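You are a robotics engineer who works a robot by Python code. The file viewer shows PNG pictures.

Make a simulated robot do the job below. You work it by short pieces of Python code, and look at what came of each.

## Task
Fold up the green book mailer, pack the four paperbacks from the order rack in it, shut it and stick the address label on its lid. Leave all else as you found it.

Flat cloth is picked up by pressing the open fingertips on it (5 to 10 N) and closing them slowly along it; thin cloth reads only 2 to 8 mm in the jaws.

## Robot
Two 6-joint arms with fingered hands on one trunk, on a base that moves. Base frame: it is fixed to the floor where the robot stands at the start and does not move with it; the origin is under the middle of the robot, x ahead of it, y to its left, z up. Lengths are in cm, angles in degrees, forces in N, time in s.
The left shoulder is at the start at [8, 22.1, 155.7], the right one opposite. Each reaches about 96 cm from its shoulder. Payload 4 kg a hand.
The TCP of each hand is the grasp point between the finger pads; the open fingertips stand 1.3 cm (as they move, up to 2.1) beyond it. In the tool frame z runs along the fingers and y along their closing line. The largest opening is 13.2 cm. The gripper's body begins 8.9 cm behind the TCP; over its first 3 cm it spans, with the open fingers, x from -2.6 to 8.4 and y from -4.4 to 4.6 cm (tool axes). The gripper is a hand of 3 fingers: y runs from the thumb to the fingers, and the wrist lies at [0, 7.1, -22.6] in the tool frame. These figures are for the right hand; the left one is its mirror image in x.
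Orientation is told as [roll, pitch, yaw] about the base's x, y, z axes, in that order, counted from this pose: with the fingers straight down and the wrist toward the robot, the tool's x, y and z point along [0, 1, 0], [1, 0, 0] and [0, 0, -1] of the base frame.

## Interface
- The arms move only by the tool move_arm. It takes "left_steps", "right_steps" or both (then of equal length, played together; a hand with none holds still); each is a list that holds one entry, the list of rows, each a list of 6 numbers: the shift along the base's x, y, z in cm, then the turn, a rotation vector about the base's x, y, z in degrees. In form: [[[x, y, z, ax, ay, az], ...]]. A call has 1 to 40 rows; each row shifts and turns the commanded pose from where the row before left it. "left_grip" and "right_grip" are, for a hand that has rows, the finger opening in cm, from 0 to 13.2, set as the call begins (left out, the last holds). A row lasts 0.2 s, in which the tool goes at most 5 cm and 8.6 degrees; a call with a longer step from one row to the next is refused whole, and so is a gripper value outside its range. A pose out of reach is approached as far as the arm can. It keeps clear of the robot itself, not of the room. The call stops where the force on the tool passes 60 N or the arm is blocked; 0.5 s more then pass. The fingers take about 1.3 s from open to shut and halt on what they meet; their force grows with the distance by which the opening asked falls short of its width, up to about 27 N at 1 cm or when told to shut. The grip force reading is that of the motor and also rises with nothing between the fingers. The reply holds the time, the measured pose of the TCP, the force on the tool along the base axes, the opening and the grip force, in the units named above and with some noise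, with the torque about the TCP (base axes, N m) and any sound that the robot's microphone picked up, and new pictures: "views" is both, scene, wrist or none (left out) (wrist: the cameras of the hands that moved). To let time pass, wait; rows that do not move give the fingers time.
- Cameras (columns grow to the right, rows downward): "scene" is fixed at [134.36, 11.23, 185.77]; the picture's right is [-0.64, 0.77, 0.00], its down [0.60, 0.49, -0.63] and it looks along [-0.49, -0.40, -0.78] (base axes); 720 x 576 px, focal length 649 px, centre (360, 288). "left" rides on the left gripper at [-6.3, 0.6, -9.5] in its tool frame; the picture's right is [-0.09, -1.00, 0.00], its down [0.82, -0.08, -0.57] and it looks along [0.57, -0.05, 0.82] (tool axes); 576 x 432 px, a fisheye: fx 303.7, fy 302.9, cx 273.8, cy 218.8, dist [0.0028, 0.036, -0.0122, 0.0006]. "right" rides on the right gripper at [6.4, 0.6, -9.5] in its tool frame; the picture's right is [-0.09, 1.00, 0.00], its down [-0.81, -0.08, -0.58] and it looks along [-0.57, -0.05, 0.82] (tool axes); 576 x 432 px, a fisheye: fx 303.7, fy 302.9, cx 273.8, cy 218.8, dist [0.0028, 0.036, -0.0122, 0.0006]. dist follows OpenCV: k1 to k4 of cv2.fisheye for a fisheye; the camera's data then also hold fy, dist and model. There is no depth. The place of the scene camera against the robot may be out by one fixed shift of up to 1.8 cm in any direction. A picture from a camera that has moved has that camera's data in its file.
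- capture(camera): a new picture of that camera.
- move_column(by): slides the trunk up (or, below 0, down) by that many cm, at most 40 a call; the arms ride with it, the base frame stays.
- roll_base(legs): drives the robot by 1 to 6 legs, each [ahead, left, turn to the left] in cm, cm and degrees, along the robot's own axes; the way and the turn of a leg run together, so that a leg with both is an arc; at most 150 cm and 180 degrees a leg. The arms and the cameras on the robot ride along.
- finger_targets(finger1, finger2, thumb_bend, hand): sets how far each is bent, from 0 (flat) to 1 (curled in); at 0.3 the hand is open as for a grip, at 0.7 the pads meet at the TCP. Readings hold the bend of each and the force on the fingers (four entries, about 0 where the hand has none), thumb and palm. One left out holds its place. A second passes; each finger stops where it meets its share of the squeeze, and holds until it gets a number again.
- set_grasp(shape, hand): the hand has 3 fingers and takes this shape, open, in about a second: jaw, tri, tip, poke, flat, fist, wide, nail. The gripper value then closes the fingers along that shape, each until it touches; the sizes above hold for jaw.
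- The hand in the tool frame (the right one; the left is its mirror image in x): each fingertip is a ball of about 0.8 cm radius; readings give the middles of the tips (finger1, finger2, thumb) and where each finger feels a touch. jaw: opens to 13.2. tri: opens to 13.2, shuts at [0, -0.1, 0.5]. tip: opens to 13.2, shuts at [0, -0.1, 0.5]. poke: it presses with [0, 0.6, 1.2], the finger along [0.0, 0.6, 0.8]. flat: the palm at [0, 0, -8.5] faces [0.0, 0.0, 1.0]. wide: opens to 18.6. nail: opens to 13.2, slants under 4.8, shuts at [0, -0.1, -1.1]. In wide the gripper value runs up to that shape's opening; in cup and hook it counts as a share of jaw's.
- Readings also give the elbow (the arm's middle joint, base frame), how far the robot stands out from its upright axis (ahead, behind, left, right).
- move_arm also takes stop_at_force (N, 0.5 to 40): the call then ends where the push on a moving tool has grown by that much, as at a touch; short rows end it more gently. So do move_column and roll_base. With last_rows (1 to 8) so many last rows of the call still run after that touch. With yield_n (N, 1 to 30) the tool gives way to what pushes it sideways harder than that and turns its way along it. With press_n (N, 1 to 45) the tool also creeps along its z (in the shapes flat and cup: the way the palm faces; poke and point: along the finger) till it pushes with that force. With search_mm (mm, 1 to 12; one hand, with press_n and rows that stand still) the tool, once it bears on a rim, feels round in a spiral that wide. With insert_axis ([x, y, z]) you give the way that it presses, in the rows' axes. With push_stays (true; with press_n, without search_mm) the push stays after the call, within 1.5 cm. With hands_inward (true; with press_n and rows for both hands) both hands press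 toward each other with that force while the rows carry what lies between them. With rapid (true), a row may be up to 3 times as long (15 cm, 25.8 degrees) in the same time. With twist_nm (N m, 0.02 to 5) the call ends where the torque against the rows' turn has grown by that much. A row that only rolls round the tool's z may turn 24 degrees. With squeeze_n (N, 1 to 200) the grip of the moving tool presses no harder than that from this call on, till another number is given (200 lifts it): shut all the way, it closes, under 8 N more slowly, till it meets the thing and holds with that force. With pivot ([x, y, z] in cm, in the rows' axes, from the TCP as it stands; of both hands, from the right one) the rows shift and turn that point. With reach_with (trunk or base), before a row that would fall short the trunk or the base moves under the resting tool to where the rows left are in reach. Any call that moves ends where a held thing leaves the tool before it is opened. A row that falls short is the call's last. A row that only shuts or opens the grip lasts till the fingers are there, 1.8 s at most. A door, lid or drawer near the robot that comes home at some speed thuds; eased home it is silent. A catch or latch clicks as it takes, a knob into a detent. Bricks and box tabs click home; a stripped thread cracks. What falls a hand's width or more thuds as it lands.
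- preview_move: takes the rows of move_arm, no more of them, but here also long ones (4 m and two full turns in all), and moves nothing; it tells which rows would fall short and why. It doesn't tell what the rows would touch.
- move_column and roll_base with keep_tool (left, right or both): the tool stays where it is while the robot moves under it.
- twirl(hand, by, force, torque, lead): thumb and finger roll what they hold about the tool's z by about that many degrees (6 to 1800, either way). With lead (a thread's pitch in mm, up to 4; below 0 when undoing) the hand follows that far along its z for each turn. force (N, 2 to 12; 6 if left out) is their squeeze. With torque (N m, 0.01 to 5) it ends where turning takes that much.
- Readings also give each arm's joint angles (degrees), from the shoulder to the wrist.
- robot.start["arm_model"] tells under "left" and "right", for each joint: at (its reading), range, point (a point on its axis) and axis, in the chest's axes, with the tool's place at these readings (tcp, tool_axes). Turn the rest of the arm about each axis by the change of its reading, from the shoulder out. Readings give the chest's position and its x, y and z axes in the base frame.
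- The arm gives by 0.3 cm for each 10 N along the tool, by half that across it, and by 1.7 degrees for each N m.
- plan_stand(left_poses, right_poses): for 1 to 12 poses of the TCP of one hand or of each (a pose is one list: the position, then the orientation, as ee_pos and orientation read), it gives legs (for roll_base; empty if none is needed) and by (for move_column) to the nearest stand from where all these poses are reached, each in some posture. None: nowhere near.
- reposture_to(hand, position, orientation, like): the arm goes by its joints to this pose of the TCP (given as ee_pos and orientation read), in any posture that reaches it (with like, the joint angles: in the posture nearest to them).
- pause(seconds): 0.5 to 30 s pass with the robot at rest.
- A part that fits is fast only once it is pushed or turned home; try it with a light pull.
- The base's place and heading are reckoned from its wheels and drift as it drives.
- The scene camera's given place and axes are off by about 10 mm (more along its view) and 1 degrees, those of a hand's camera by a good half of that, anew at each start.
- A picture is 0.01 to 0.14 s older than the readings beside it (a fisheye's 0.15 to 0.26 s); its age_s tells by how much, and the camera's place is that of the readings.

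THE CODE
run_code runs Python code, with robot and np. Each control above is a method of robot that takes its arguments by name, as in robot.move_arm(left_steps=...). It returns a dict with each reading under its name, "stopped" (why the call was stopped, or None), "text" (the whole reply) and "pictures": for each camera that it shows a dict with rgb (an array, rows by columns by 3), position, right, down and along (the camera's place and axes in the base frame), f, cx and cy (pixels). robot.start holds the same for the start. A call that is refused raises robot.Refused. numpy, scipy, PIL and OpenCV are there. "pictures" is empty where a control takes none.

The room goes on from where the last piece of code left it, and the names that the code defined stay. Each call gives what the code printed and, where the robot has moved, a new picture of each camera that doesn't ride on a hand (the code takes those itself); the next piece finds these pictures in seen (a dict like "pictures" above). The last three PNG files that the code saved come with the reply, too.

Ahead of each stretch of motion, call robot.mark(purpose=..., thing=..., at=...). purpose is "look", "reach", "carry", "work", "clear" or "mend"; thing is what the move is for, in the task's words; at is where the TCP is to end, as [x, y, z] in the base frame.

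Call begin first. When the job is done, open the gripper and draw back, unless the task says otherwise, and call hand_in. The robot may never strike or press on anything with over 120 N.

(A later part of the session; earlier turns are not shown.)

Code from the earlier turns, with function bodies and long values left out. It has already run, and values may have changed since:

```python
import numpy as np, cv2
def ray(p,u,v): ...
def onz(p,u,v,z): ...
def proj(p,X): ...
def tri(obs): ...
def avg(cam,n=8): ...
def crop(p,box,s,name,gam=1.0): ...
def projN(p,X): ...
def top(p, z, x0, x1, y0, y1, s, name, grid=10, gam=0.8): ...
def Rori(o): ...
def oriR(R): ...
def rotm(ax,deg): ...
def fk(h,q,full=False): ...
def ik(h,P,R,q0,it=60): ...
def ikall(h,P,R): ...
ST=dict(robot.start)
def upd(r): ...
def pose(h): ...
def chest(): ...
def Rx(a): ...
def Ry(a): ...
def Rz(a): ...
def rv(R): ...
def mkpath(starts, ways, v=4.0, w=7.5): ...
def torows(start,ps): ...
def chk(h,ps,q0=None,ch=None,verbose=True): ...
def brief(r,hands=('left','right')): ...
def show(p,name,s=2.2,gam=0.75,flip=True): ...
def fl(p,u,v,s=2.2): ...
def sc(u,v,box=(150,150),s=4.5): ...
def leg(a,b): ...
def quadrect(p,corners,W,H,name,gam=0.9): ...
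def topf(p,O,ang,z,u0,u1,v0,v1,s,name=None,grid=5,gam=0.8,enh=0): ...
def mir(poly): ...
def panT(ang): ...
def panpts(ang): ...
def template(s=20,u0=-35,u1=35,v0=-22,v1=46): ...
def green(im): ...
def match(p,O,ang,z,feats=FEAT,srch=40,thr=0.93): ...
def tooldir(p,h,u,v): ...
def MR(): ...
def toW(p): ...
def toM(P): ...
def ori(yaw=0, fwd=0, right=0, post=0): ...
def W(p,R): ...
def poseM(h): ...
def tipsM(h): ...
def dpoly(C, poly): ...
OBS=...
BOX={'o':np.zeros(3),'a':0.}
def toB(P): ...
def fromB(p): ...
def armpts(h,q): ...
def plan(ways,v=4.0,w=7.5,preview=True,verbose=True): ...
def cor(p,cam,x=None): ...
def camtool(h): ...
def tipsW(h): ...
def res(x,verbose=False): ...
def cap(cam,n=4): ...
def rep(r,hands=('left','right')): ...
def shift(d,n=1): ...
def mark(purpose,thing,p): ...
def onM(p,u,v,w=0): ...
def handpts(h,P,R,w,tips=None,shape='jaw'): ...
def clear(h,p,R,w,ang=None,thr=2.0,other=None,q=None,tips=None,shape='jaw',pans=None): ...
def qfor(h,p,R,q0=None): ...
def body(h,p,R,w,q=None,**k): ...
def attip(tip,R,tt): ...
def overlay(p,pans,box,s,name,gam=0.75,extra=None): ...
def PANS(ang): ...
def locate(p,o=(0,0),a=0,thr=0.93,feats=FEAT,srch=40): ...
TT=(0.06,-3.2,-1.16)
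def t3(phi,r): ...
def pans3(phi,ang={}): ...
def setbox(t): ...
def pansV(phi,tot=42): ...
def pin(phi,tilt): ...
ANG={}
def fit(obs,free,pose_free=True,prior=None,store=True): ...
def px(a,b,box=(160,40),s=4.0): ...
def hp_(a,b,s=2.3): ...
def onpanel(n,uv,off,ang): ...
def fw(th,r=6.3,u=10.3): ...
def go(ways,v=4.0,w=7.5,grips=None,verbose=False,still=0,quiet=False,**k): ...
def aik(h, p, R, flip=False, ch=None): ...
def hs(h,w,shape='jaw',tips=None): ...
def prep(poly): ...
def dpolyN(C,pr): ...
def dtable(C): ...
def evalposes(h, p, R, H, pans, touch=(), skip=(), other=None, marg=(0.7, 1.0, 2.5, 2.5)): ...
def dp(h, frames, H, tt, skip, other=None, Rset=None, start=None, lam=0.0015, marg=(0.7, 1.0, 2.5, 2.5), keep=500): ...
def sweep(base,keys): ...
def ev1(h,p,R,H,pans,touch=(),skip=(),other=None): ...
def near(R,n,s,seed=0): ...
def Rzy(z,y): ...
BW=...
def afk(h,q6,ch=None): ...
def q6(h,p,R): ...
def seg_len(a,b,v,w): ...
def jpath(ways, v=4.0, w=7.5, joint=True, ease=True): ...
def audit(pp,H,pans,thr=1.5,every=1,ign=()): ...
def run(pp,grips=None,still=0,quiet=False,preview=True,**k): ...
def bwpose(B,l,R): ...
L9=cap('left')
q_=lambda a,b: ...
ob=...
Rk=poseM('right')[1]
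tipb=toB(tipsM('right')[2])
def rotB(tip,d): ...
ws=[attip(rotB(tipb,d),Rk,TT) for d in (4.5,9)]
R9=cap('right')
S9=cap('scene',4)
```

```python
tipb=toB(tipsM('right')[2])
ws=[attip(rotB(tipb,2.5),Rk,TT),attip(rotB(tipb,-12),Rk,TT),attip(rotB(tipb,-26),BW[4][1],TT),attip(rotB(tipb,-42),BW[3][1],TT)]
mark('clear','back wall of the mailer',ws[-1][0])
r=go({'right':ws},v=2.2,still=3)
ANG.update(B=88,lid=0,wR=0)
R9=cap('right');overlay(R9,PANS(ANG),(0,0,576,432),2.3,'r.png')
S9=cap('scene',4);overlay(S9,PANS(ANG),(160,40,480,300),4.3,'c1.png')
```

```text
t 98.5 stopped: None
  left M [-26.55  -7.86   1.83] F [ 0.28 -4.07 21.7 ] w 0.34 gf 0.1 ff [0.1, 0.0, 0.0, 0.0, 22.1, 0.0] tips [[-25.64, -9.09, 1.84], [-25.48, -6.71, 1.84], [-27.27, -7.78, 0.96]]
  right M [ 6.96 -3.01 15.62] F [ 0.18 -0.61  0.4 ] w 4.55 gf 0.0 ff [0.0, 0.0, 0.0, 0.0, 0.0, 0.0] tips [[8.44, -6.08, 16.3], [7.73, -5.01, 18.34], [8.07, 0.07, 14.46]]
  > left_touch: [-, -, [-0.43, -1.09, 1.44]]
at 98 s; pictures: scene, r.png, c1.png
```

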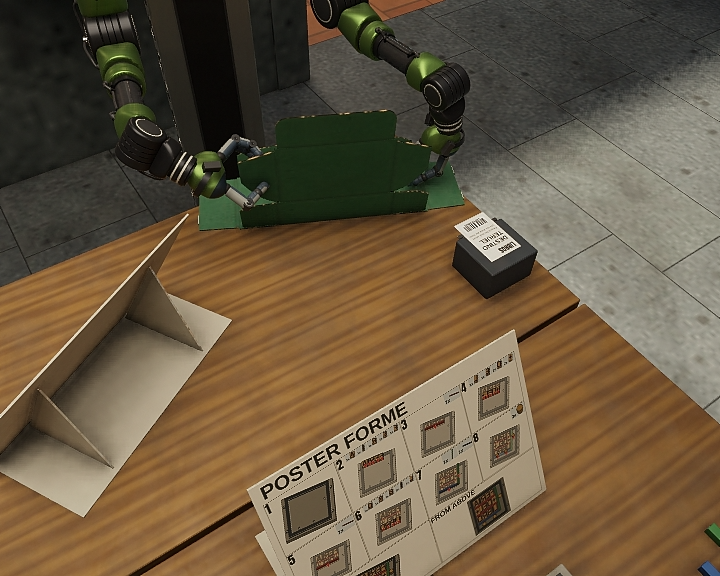

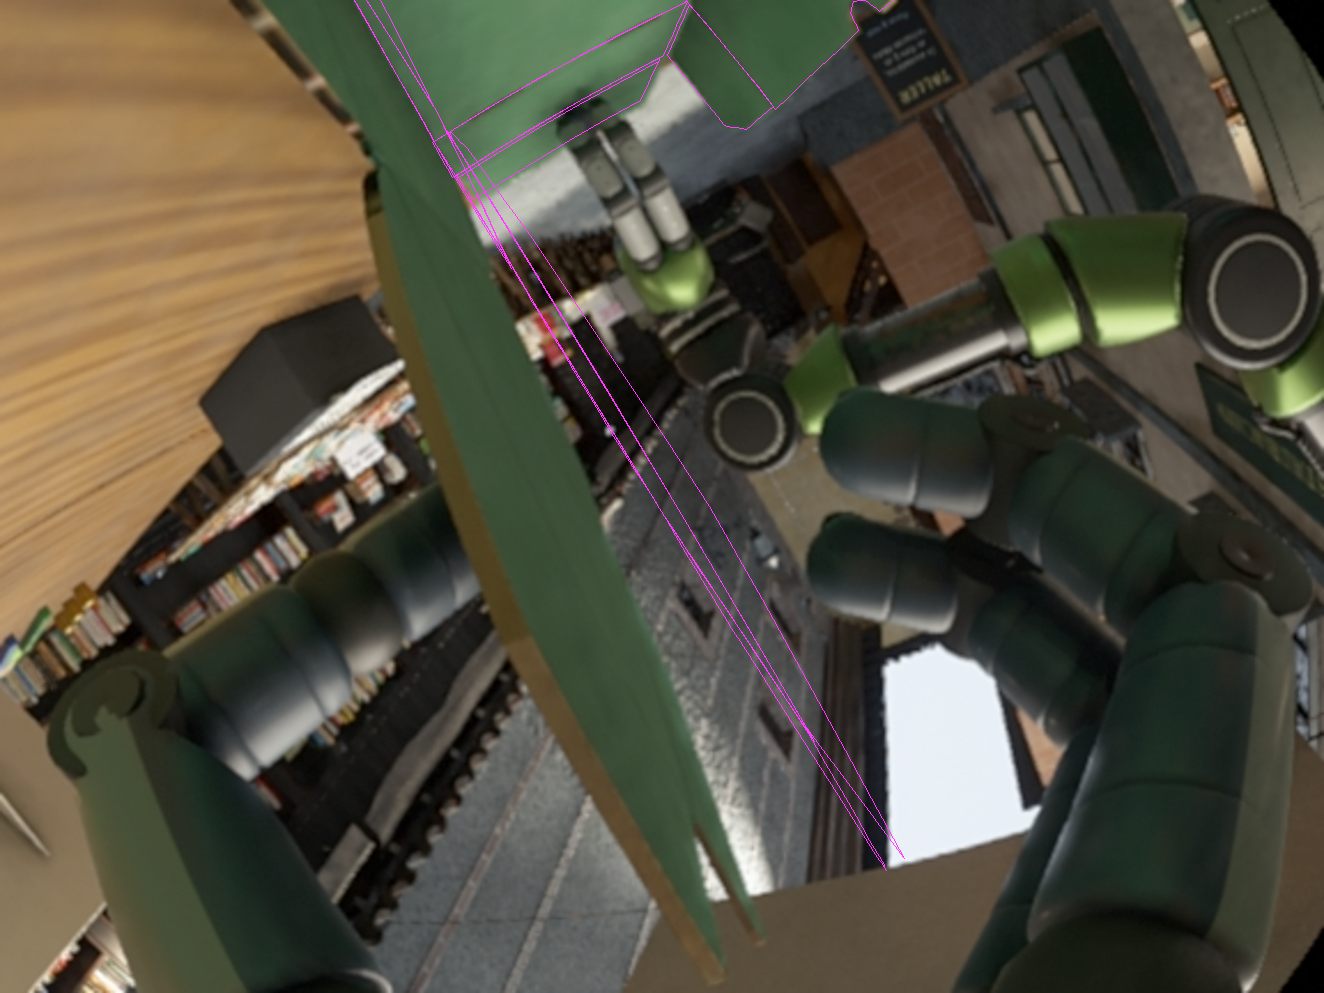

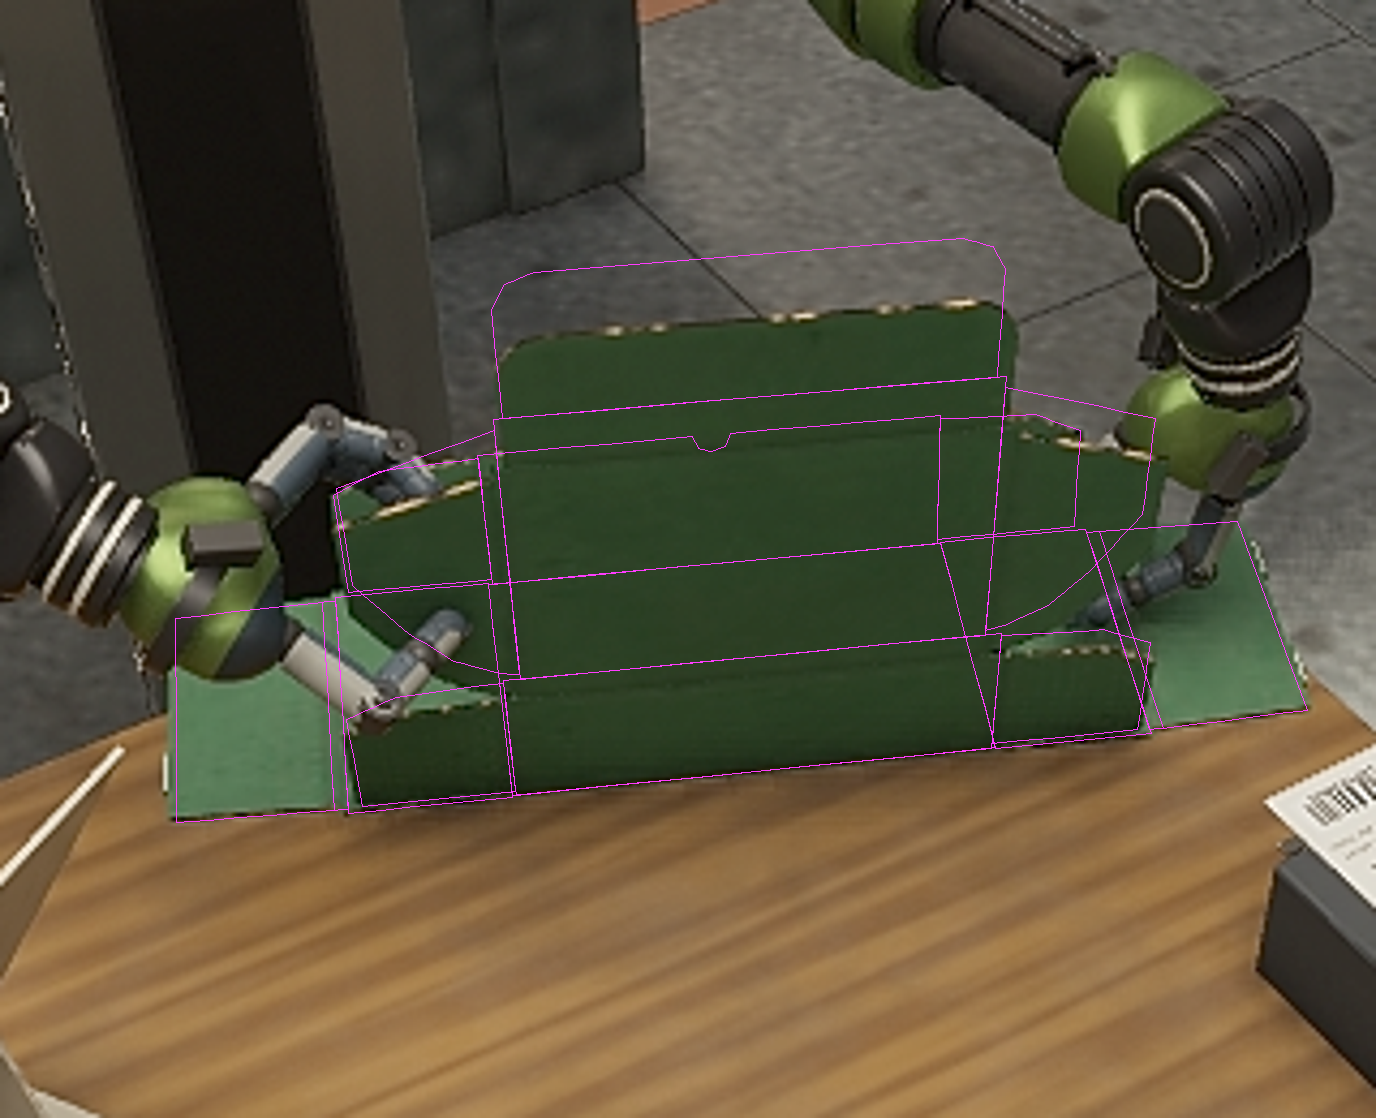

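```python
fit([(S9,'IR',(28.8,7.55),q_(170,821)),(S9,'IR',(28.8,-7.55),q_(170,617)),(S9,'IL',(-28.8,7.55),q_(1308,707)),(S9,'wL',(-18.4,28.6),q_(1165,458)),(S9,'wR',(18.4,28.6),q_(338,527)),
 (S9,'eBR',(19.7,14.4),q_(343,735)),(S9,'eBL',(-19.7,14.4),q_(1154,660)),
 (R9,'wR',(18.4,28.6),hp_(715,981)),(R9,'wR',(18.4,22.9),hp_(515,638)),(R9,'eBR',(12.1,15.85),hp_(368,153)),(R9,'eFL',(-19.7,-14.4),hp_(745,128))],['B','lid','F'])
for B in (120,126,131,136):
    ang={**ANG,'B':B,'lid':7};p,R=attip(onpanel('wR',(14.2,23.3),-0.92,ang),BW[5][1],TT)
    print(B,clear('left',*poseM('left'),0.3,ang,thr=2),q6('right',p,R).round(),clear('right',p,R,4.6,ang,shape='nail',q=qfor('right',p,R)[0]))
```

```text
box [ -7.59 -10.01  -6.64] {'B': (78.1, 1.6), 'lid': (3.3, 2.0), 'F': (75.7, 10.6)} res [0.7 0.6 1.3 0.7 2.1 0.7 0.8 2.3 2.  2.6 5. ]
120 {'table': 0.3, 'SL': 0.1, 'PL': 0.3, 'IL': 0.6, 'wL': 1.9} [  -6.  -12.  105.   50.  -51. -158.] {'wR': 0.0}
126 {'table': 0.3, 'eBL': 1.5, 'SL': 0.1, 'PL': 0.3, 'IL': 0.6, 'wL': 1.2} [  -7.  -14.  105.   51.  -49. -159.] {'wR': 0.1}
131 {'table': 0.3, 'eBL': 1.0, 'SL': 0.1, 'PL': 0.3, 'IL': 0.6, 'wL': 0.8} [  -7.  -16.  105.   51.  -48. -160.] {'wR': 0.1}
136 {'table': 0.3, 'eBL': 0.5, 'SL': 0.1, 'PL': 0.3, 'IL': 0.6, 'wL': 0.5} [  -8.  -17.  104.   52.  -46. -161.] {'wR': -0.2}
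at 98 s; pictures: none, as the robot has not moved
```

```python
ANG['F']=85
def bwp(B,l,R): return attip(onpanel('wR',(14.2,23.3),-0.92,{**ANG,'B':B,'lid':l}),R,TT)
pp=jpath({'right':[bwp(100,6,BW[4][1]),bwp(116,7,BW[5][1]),bwp(128.5,7,BW[5][1])]},v=2.5)
mark('mend','back wall of the mailer (overbend more)',pp['right'][-1][0])
r=run(pp,still=3)
R9=cap('right');overlay(R9,PANS({**ANG,'B':128.5,'lid':7}),(0,0,576,432),2.3,'r0.png')
pp=jpath({'right':[bwp(114,5,BW[5][1]),bwp(98,2,BW[4][1]),bwp(81,0,BW[3][1])]},v=2.5)
mark('clear','back wall of the mailer',pp['right'][-1][0])
r=run(pp,still=3)
ANG.update(B=88,lid=2)
R9=cap('right');overlay(R9,PANS(ANG),(0,0,576,432),2.3,'r.png')
S9=cap('scene',4);overlay(S9,PANS(ANG),(160,40,480,300),4.3,'c1.png')
```

```text
t 100.5 stopped: None
  left M [-26.56  -7.85   1.86] F [ 0.31 -3.07 21.8 ] w 0.27 gf 0.0 ff [0.1, 0.1, 0.1, 0.0, 21.8, 0.0] tips [[-25.64, -9.08, 1.87], [-25.49, -6.7, 1.87], [-27.28, -7.77, 0.99]]
  right M [  5.34 -16.33  12.4 ] F [-0.06  1.66  0.8 ] w 4.59 gf 0.0 ff [0.1, 0.0, 0.1, 0.0, 1.6, 0.0] tips [[7.0, -19.38, 12.42], [5.94, -18.97, 14.55], [6.31, -12.99, 12.3]]
  > left_touch: [-, -, [-0.44, -1.07, 1.5]]
  > right_touch: [-, -, [0.53, -3.19, -0.17]]
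t 102.7 stopped: None
  left M [-26.57  -7.84   1.84] F [ 0.17 -4.27 22.4 ] w 0.28 gf 0.1 ff [0.0, 0.0, 0.0, 0.0, 21.7, 0.0] tips [[-25.65, -9.07, 1.85], [-25.49, -6.7, 1.85], [-27.18, -7.77, 1.03]]
  right M [ 6.9  -3.7  16.19] F [ 0.44  1.65 -0.1 ] w 4.43 gf 0.1 ff [0.1, 0.0, 0.1, 0.1, 0.0, 0.0] tips [[8.4, -6.76, 16.84], [7.69, -5.71, 18.89], [7.83, -0.66, 15.05]]
  > left_touch: [-, -, [-0.38, -1.11, 1.58]]
at 103 s; pictures: scene, r0.png, r.png, c1.png
```

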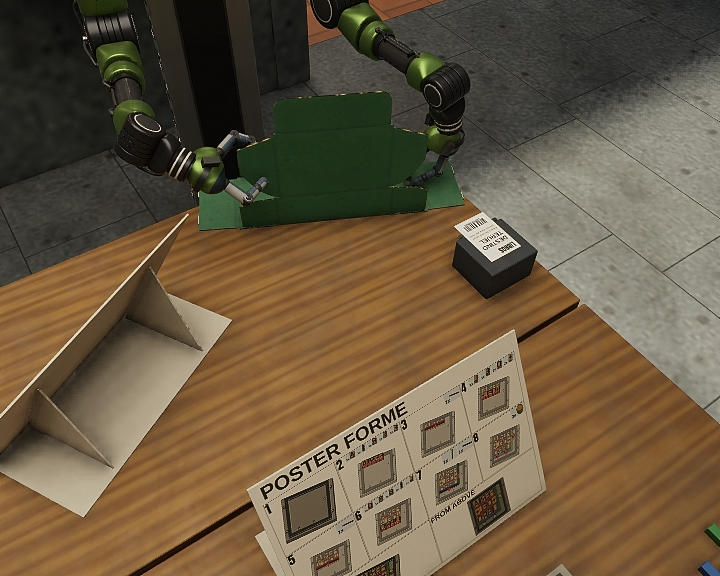

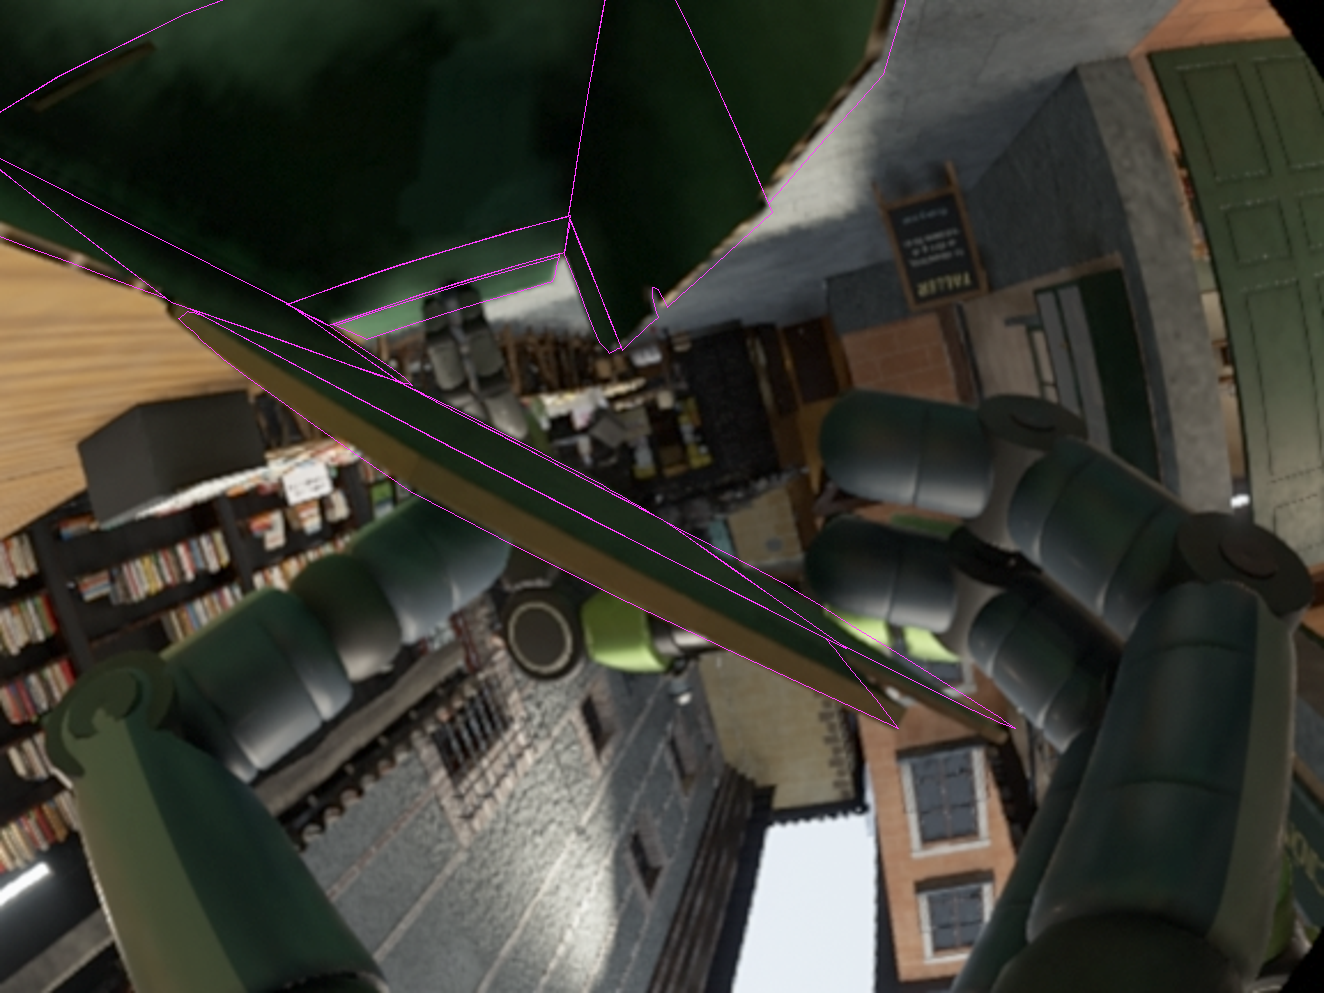

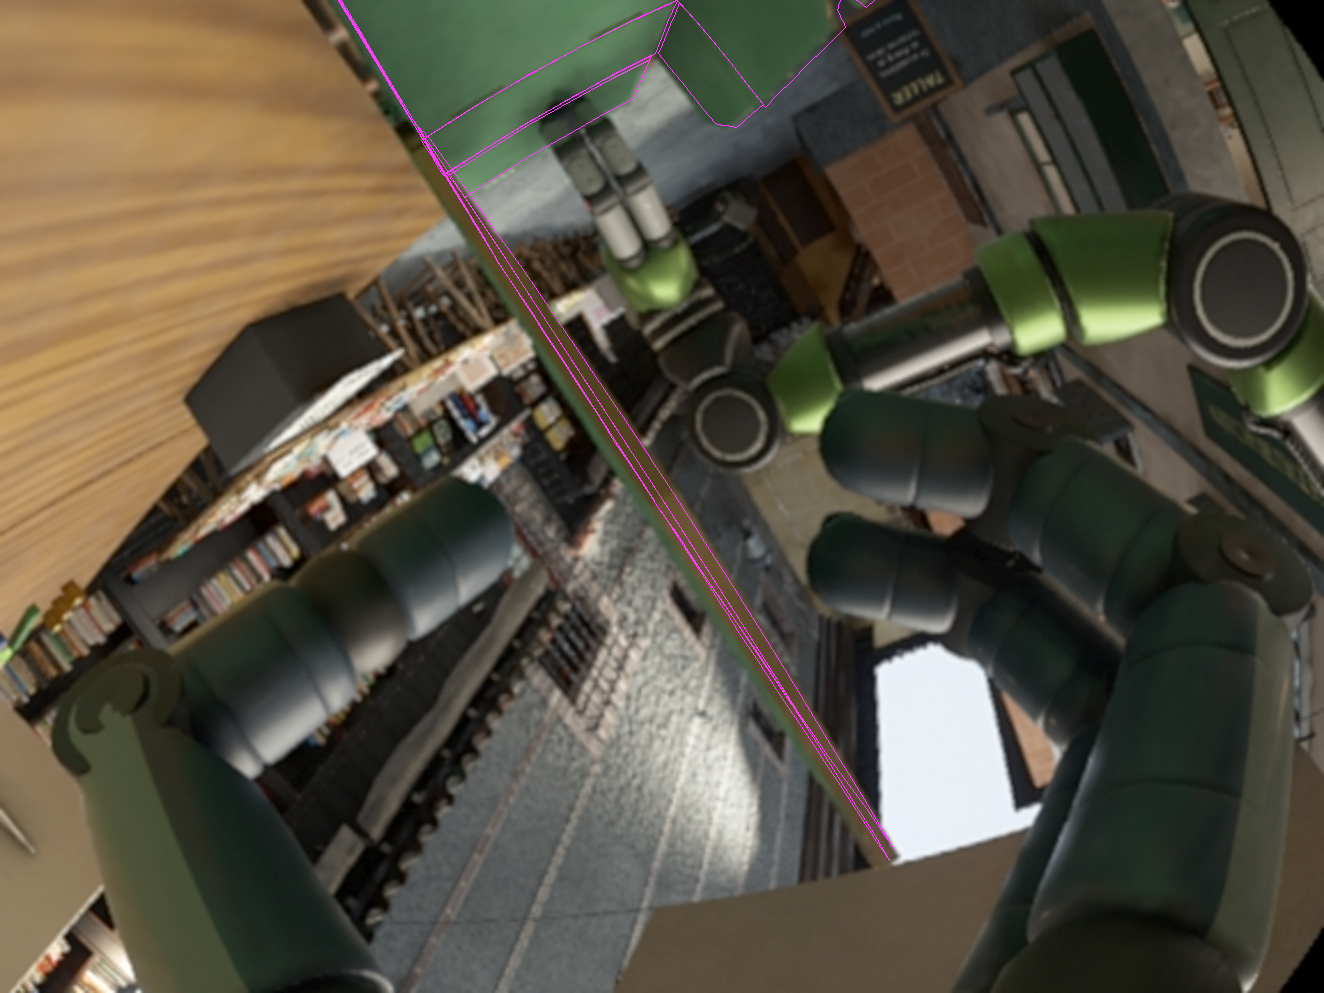

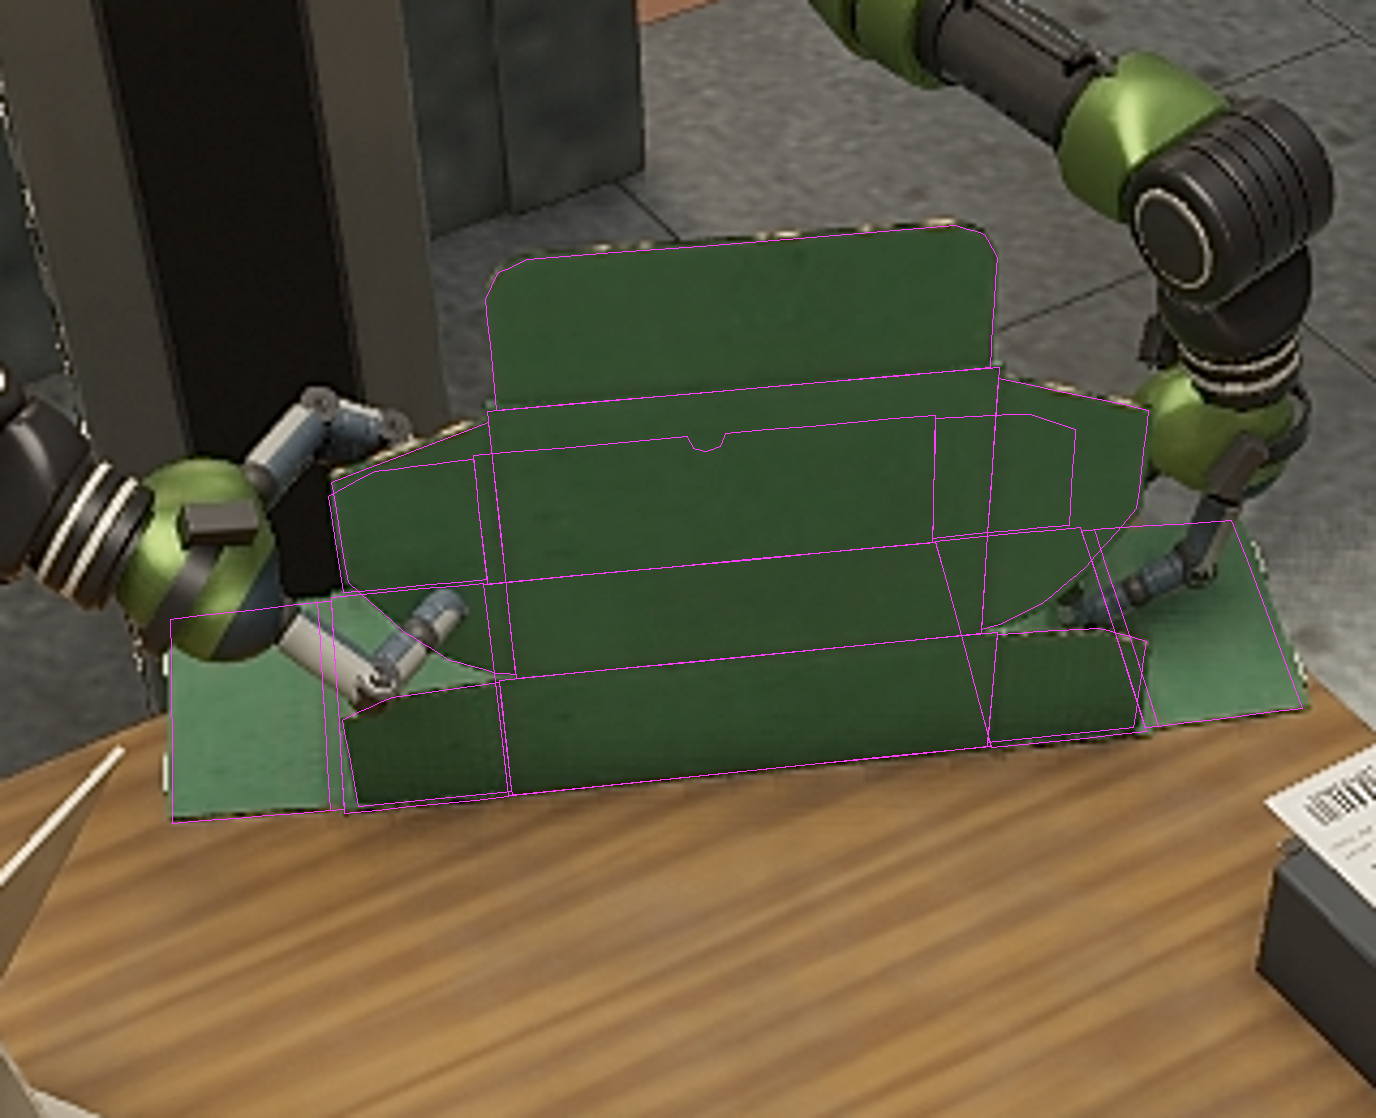

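```python
ANG.update(B=87,lid=3.5,F=85)
BOX['o'][:2]=[-7.7,-9.95];BOX['a']=-6.8
def ztip(w): return float(np.interp(w,[0,2.5,7,12,13.2,16,18.6],[0.5,0.5,0.9,0.5,0.45,-0.3,-1.3]))
def HW(h,w):
    sx=1 if h=='right' else -1;z=ztip(w);return hs(h,round(w,1),'jaw',[(1.2*sx,w/2+0.8,z),(-1.2*sx,w/2+0.8,z),(0,-w/2-0.85,z-0.1)])
def earpose(s,beta,e,roll,ysign,r=6.2,hgt=3.8,off=0.92):
    b=np.radians(beta);u=12.1+r*np.cos(b)+off*np.sin(b);v=8.1-r*np.sin(b)+off*np.cos(b);w=2*v-1.65
    R=Rzy([-s*np.cos(np.radians(e)),0,-np.sin(np.radians(e))],[0,ysign,0])@Rz(roll);R=Rz(BOX['a'])@R
    return fromB((s*u,0,hgt))-R@np.array([0,0,ztip(w)]),R,w
for ys,e,roll in ((-1,40,0),(-1,40,8),(-1,40,-8),(-1,55,0),(1,15,0),(1,30,0),(1,45,0)):
    print(ys,e,roll)
    for beta in (0,40,90,122):
        p,R,w=earpose(1,beta,e,roll,ys);ang={**ANG,'eFR':beta,'eBR':beta};H=HW('right',w)
        C=p+H[0]@R.T;d={n:round(float((dpolyN(C,prep(pl))-H[1]-0.1).min()),1) for n,pl in {**PANS(ang),**OBS}.items()}
        print('   ',beta,round(w,1),q6('right',p,R).round(),{k:v for k,v in d.items() if v<1.5},round((dtable(C)-H[1]).min(),1))
print(q6('right',*poseM('right')))
```

```text
-1 40 0
    0 16.4 [  -6.  -15.   95.   45.  -30. -171.] {'eBR': -0.8, 'eFR': -0.8} 3.2
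    40 8.0 [  -6.  -15.   97.   43.  -31. -169.] {'eBR': 0.0, 'eFR': -0.7} 2.2
    90 2.1 [ -15.  -13.   94.   31.  -26. -155.] {'eBR': 0.1, 'eFR': -0.8} 2.2
    122 3.1 [ -20.  -10.   92.   21.  -23. -142.] {'eBR': 0.1, 'eFR': -0.5} 2.2
-1 40 8
    0 16.4 [  -7.  -15.   97.   32.  -32. -153.] {'eBR': -0.7, 'eFR': -0.9} 2.2
    40 8.0 [  -7.  -15.   98.   31.  -33. -152.] {'eBR': 0.3, 'eFR': -0.6} 2.7
    90 2.1 [ -16.  -12.   95.   19.  -29. -137.] {'eBR': 0.3, 'eFR': -0.9} 2.4
    122 3.1 [ -21.  -10.   93.   10.  -28. -126.] {'eBR': 0.3, 'eFR': -0.5} 2.5
-1 40 -8
    0 16.4 [ -5. -15.  94.  58. -30. 170.] {'eBR': -0.9, 'eFR': -0.9, 'SR': 1.1, 'PR': 1.3} 3.2
    40 8.0 [ -5. -15.  96.  56. -31. 172.] {'eBR': -0.3, 'eFR': -0.3} 1.7
    90 2.1 [ -14.  -13.   93.   47.  -24. -176.] {'eBR': -0.1, 'eFR': -0.6} 2.0
    122 3.1 [ -19.  -10.   91.   37.  -20. -164.] {'eBR': -0.0, 'eFR': -0.4} 2.0
-1 55 0
    0 16.4 [ -14.  -14.  101.   10.  -37. -145.] {'eBR': -0.8, 'eFR': -0.8} 3.2
    40 8.0 [ -14.  -14.  103.    9.  -38. -144.] {'eBR': 0.0, 'eFR': -0.8} 2.4
    90 2.1 [ -22.  -10.   99.   -0.  -38. -132.] {'eBR': 0.1, 'eFR': -0.8} 2.4
    122 3.1 [ -27.   -7.   96.   -6.  -38. -124.] {'eBR': 0.1, 'eFR': -0.7} 2.4
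1 15 0
    0 16.4 [   6.   12.   50.   62. -114.  -28.] {'eBR': -0.9, 'eFR': -0.9} 2.0
    40 8.0 [   7.   11.   52.   62. -115.  -27.] {'eBR': -0.3, 'eFR': -0.1} 2.0
    90 2.1 [   0.   13.   49.   65. -109.  -25.] {'eBR': -0.3, 'eFR': 0.1} 2.0
    122 3.1 [  -4.   15.   47.   68. -105.  -24.] {'eBR': -0.1, 'eFR': 0.2} 2.0
1 30 0
    0 16.4 [   3.    7.   67.   56. -114.  -10.] {'eBR': -0.9, 'eFR': -0.9} 2.1
    40 8.0 [   4.    7.   68.   56. -115.   -9.] {'eBR': -0.5, 'eFR': -0.1} 2.1
    90 2.1 [  -3.    9.   66.   59. -109.   -6.] {'eBR': -0.6, 'eFR': 0.1} 2.1
    122 3.1 [  -7.   10.   64.   61. -105.   -4.] {'eBR': -0.4, 'eFR': 0.2} 2.1
1 45 0
    0 16.4 [  -2.    6.   76.   49. -114.    5.] {'eBR': -0.9, 'eFR': -0.9} 2.3
    40 8.0 [  -1.    6.   78.   49. -116.    6.] {'eBR': -0.7, 'eFR': -0.1} 2.3
    90 2.1 [  -8.    8.   75.   51. -110.   10.] {'eBR': -0.8, 'eFR': 0.1} 2.3
    122 3.1 [ -12.   10.   72.   52. -107.   12.] {'eBR': -0.6, 'eFR': 0.2} 2.3
[   1.02    5.7    86.48   54.09  -61.69 -146.43]
at 103 s; pictures: none, as the robot has not moved
```

```python
mark('reach','corner tabs of the mailer (right)',fromB((18.5,0,4)))
r=upd(robot.set_grasp(shape='wide',hand='right'));rep(r,('right',));print(ST['right_fingertips'],ST['right_bend'])
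R9=cap('right');show(R9,'r.png',2.0,0.6,flip=False)
def pushed(name,C,r,ang,lo,hi,step=0.5):
    # smallest angle >= lo from which on the panel is free of the spheres (scanning down from hi)
    for a in np.arange(hi,lo,-step):
        pl=PANS({**ang,name:a})[name]
        if (dpolyN(C,prep(pl))-r-0.1).min()<0: return float(a)
    return float(lo)
def ep(s,u,w,dv=0,e=50,roll=5,hgt=4.0):
    R=Rz(BOX['a'])@Rzy([-s*np.cos(np.radians(e)),0,-np.sin(np.radians(e))],[0,-1,0])@Rz(roll*s)
    return fromB((s*u,dv,hgt))-R@np.array([0,0,ztip(w)]),R
for u,w,dv in ((19,18.6,0),(18.5,16,0),(18,12,0),(17.3,8.5,0),(15.8,4.5,0),(13.5,2.6,0),(11,2.6,0),(10,3,0),(10,3,0.5),(10,4,0.0)):
    p,R=ep(1,u,w,dv);H=HW('right',w);C=p+H[0]@R.T
    print(u,w,dv,pushed('eFR',C,H[1],ANG,-5,140,1),pushed('eBR',C,H[1],ANG,-5,140,1),q6('right',p,R).round())
```

```text
t 103.6 stopped: None
  right M [ 6.9  -3.71 16.18] F [-0.64  0.04  0.1 ] w 18.28 gf 0.0 ff [0.1, 0.1, 0.0, 0.0, 0.1, 0.0] tips [[8.77, -13.08, 20.11], [8.1, -11.91, 22.24], [7.61, 5.38, 11.92]]
  > left_touch: [-, -, [-0.38, -1.08, 1.34]]
[[1.26, 10.19, -1.12], [-1.25, 10.11, -1.25], [-0.05, -9.99, -1.18]] [0.03, 0.03, 0.26]
19 18.6 0 16.0 -3.0 [ -12.  -14.   99.   14.  -35. -143.]
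18.5 16 0 22.0 10.0 [ -12.  -15.  101.   14.  -36. -143.]
18 12 0 33.0 21.0 [ -12.  -15.  102.   14.  -37. -143.]
17.3 8.5 0 51.0 37.0 [ -13.  -14.  102.   13.  -37. -141.]
15.8 4.5 0 73.0 60.0 [ -15.  -13.  101.    9.  -37. -137.]
13.5 2.6 0 94.0 83.0 [ -19.  -11.   99.    4.  -36. -130.]
11 2.6 0 116.0 106.0 [ -23.   -9.   97.   -1.  -37. -124.]
10 3 0 124.0 116.0 [ -25.   -8.   97.   -3.  -37. -121.]
10 3 0.5 122.0 118.0 [ -24.   -8.   96.   -2.  -37. -122.]
10 4 0.0 127.0 118.0 [ -25.   -9.   97.   -3.  -37. -121.]
at 104 s; pictures: scene, r.png
```

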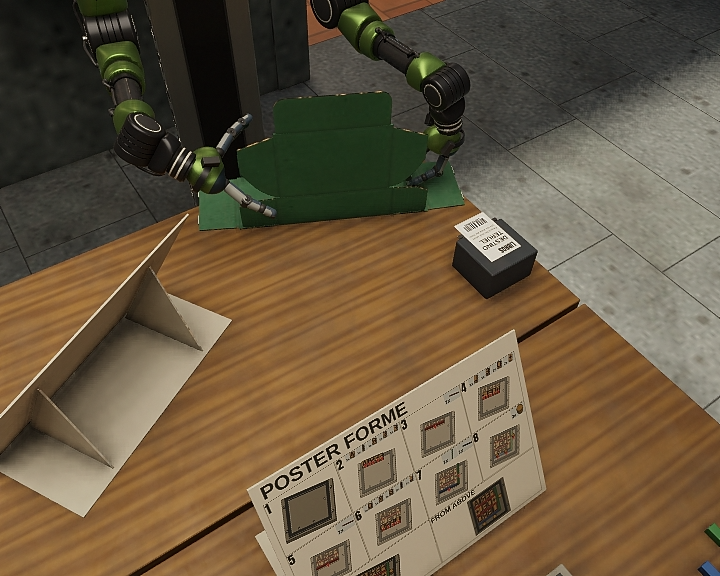

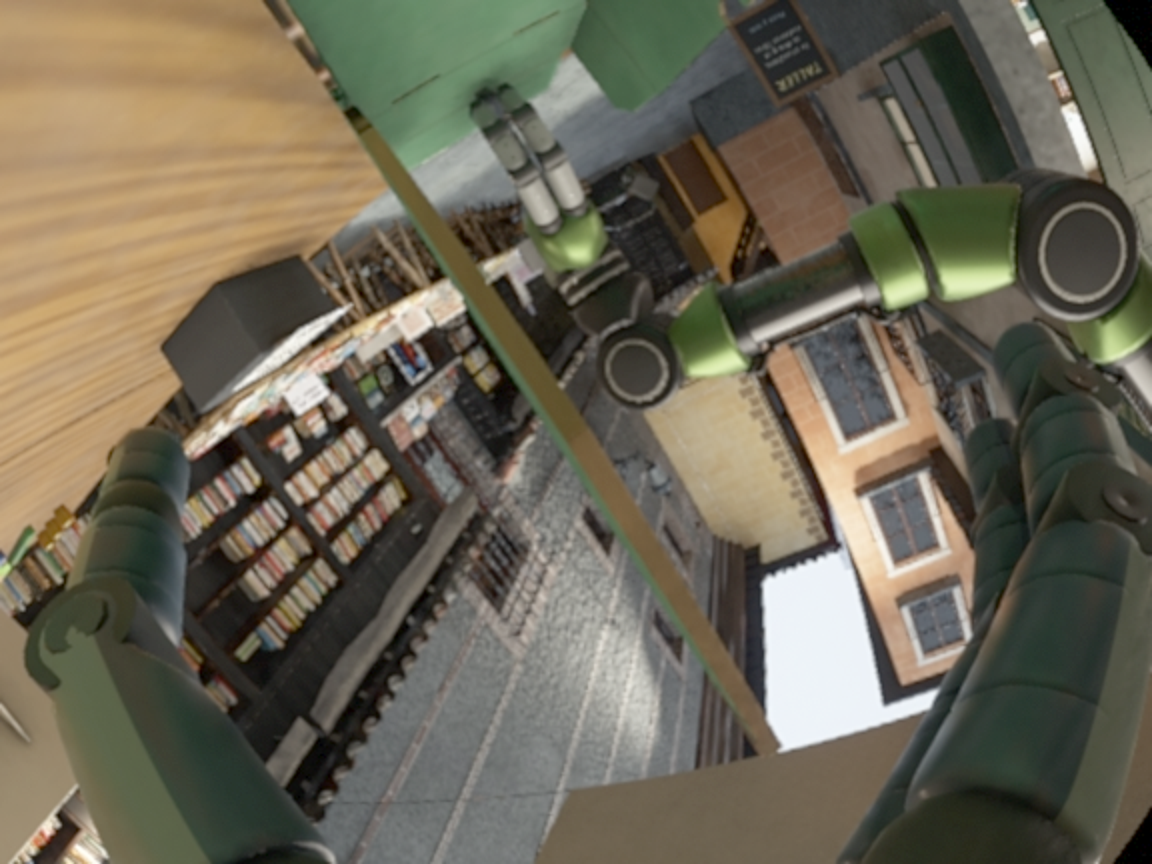

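```python
def at(s,u,w,dv=0,**k): return ep(s,u,w,dv,**k)
ways={'right':[(fromB((21,1.5,12)),Rzy([-0.85,0,-0.5],[0.1,-0.97,0.2])),ep(1,22.5,18.6,-0.3,hgt=5.0),ep(1,18.6,18.6,-0.2,hgt=4.0)]}
pp=jpath(ways,v=[3.5,3,1.6])
audit(pp,{'right':HW('right',18.3),'left':hs('left',0.3)},PANS(ANG),thr=1.5)
mark('reach','corner tabs of the mailer (right)',pp['right'][-1][0])
r=run(pp)
R9=cap('right');overlay(R9,PANS(ANG),(0,0,576,432),2.3,'r.png')
S9=cap('scene',4);overlay(S9,PANS(ANG),(120,60,380,260),5,'c1.png')
```

```text
right 11 rows ok True qmin [ -13.  -17.   89.   13.  -61. -169.] qmax [   6.    4.  104.   54.  -35. -142.]
  7  R{'eFR': 0.6}
  8  R{'eBR': 1.2, 'eFR': -0.4}
  9  R{'eBR': 0.1, 'eFR': -0.9}
  10  R{'eBR': -0.4, 'eFR': -0.8}
t 106.4 stopped: None
  left M [-26.64  -7.72   2.08] F [ 0.76 -1.79 21.4 ] w 0.27 gf 0.0 ff [0.0, 0.0, 0.1, 0.1, 21.3, 0.1] tips [[-25.73, -8.94, 2.09], [-25.57, -6.57, 2.09], [-27.4, -7.71, 1.22]]
  right M [ 10.12 -12.11   2.92] F [ 2.99 -0.96  0.5 ] w 18.55 gf 0.1 ff [0.1, 0.7, 0.0, 0.0, 3.2, 0.0] tips [[9.87, -22.51, 3.7], [8.08, -22.0, 5.23], [12.87, -2.09, 3.42]]
  > left_touch: [-, -, [-0.46, -1.15, 1.49]]
  > right_touch: [-, [-1.13, 7.61, -3.5], [-0.54, -8.46, -2.58]]
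at 107 s; pictures: scene, r.png, c1.png
```

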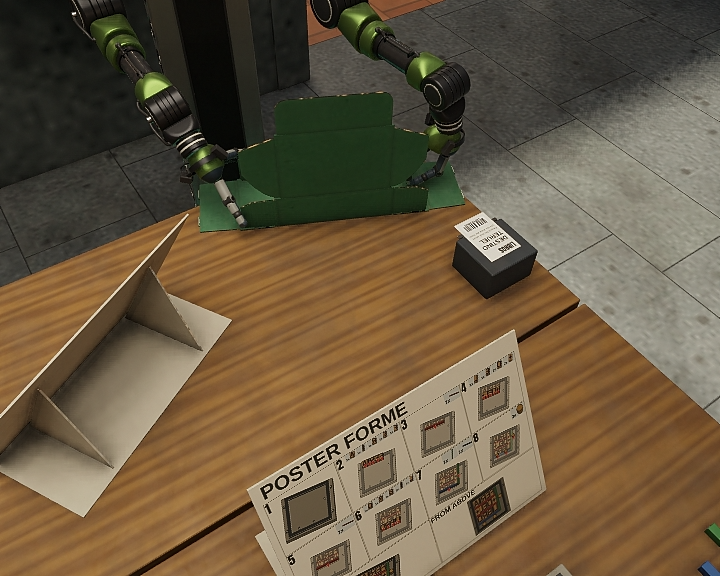

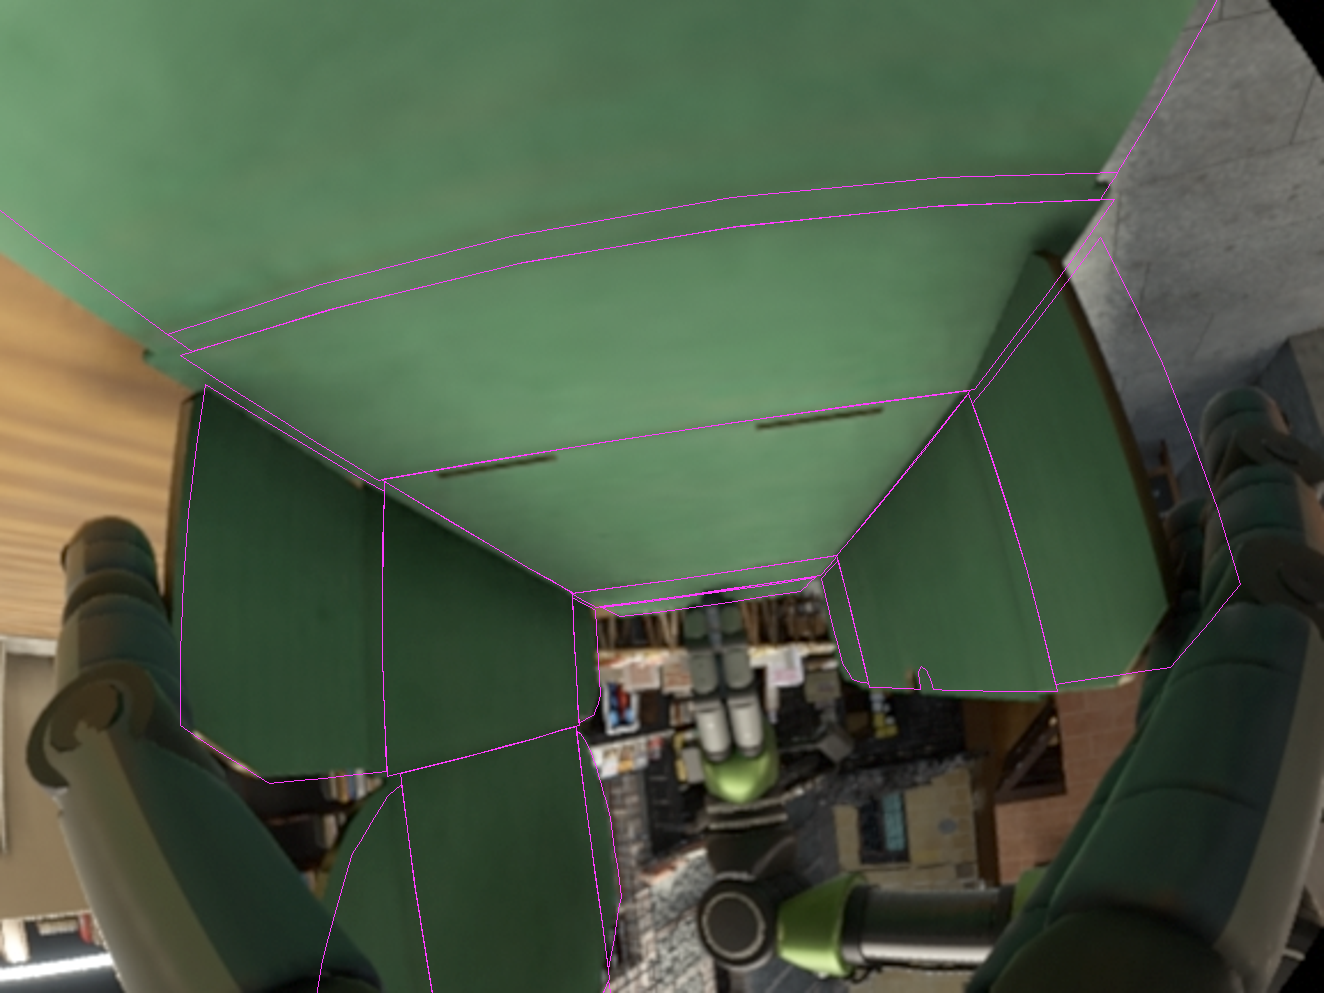

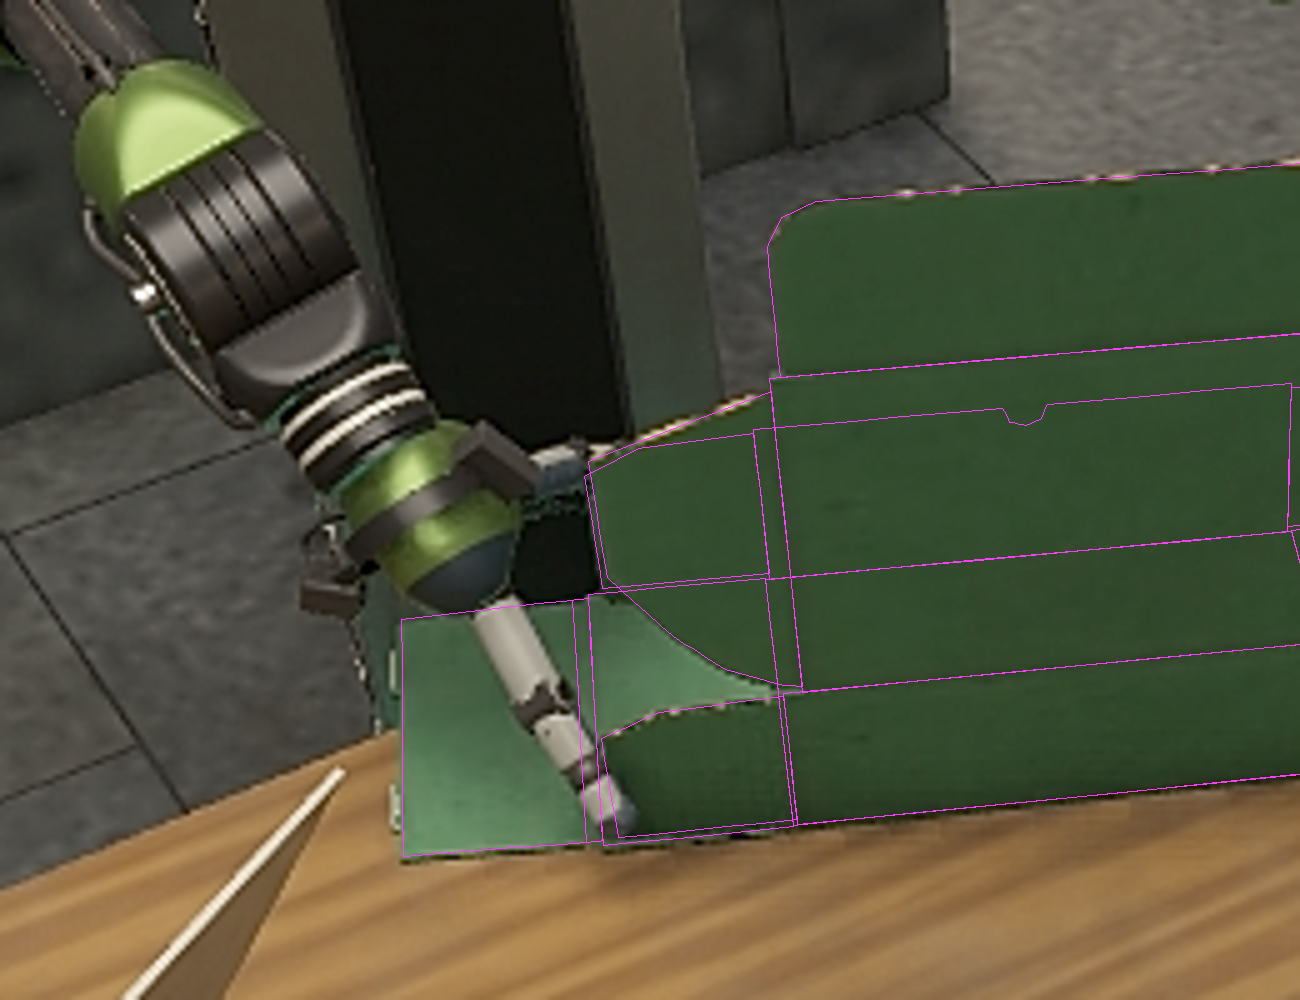

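```python
mark('work','corner tabs of the mailer (fold in, right)',ep(1,9.8,3,0.5)[0])
r=go({'right':[ep(1,18.5,15,0.0),ep(1,18.2,12,0.1),ep(1,17.6,10,0.2),ep(1,17.0,8.5,0.3)]},v=3,grips={'right':8.5},still=1)
R9=cap('right');overlay(R9,PANS({**ANG,'eFR':50,'eBR':42}),(0,0,576,432),2.3,'r.png')
```

```text
t 108.1 stopped: None
  left M [-26.67  -7.71   2.04] F [ 2.08 -1.23 20.9 ] w 0.28 gf 0.1 ff [0.0, 0.0, 0.0, 0.0, 21.0, 0.0] tips [[-25.76, -8.94, 2.05], [-25.6, -6.56, 2.05], [-27.42, -7.7, 1.18]]
  right M [  9.31 -11.71   4.63] F [ 0.15  0.84 -0.2 ] w 12.24 gf 20.4 ff [1.4, 0.0, 0.0, 0.0, 1.3, 0.0] tips [[8.65, -17.29, 3.49], [6.83, -18.34, 5.45], [10.33, -4.63, 3.92]]
  > left_touch: [-, -, [-0.43, -1.14, 1.46]]
  > right_touch: [[0.74, 5.17, 1.12], -, [-0.16, -6.44, 0.48]]
at 109 s; pictures: scene, r.png
```

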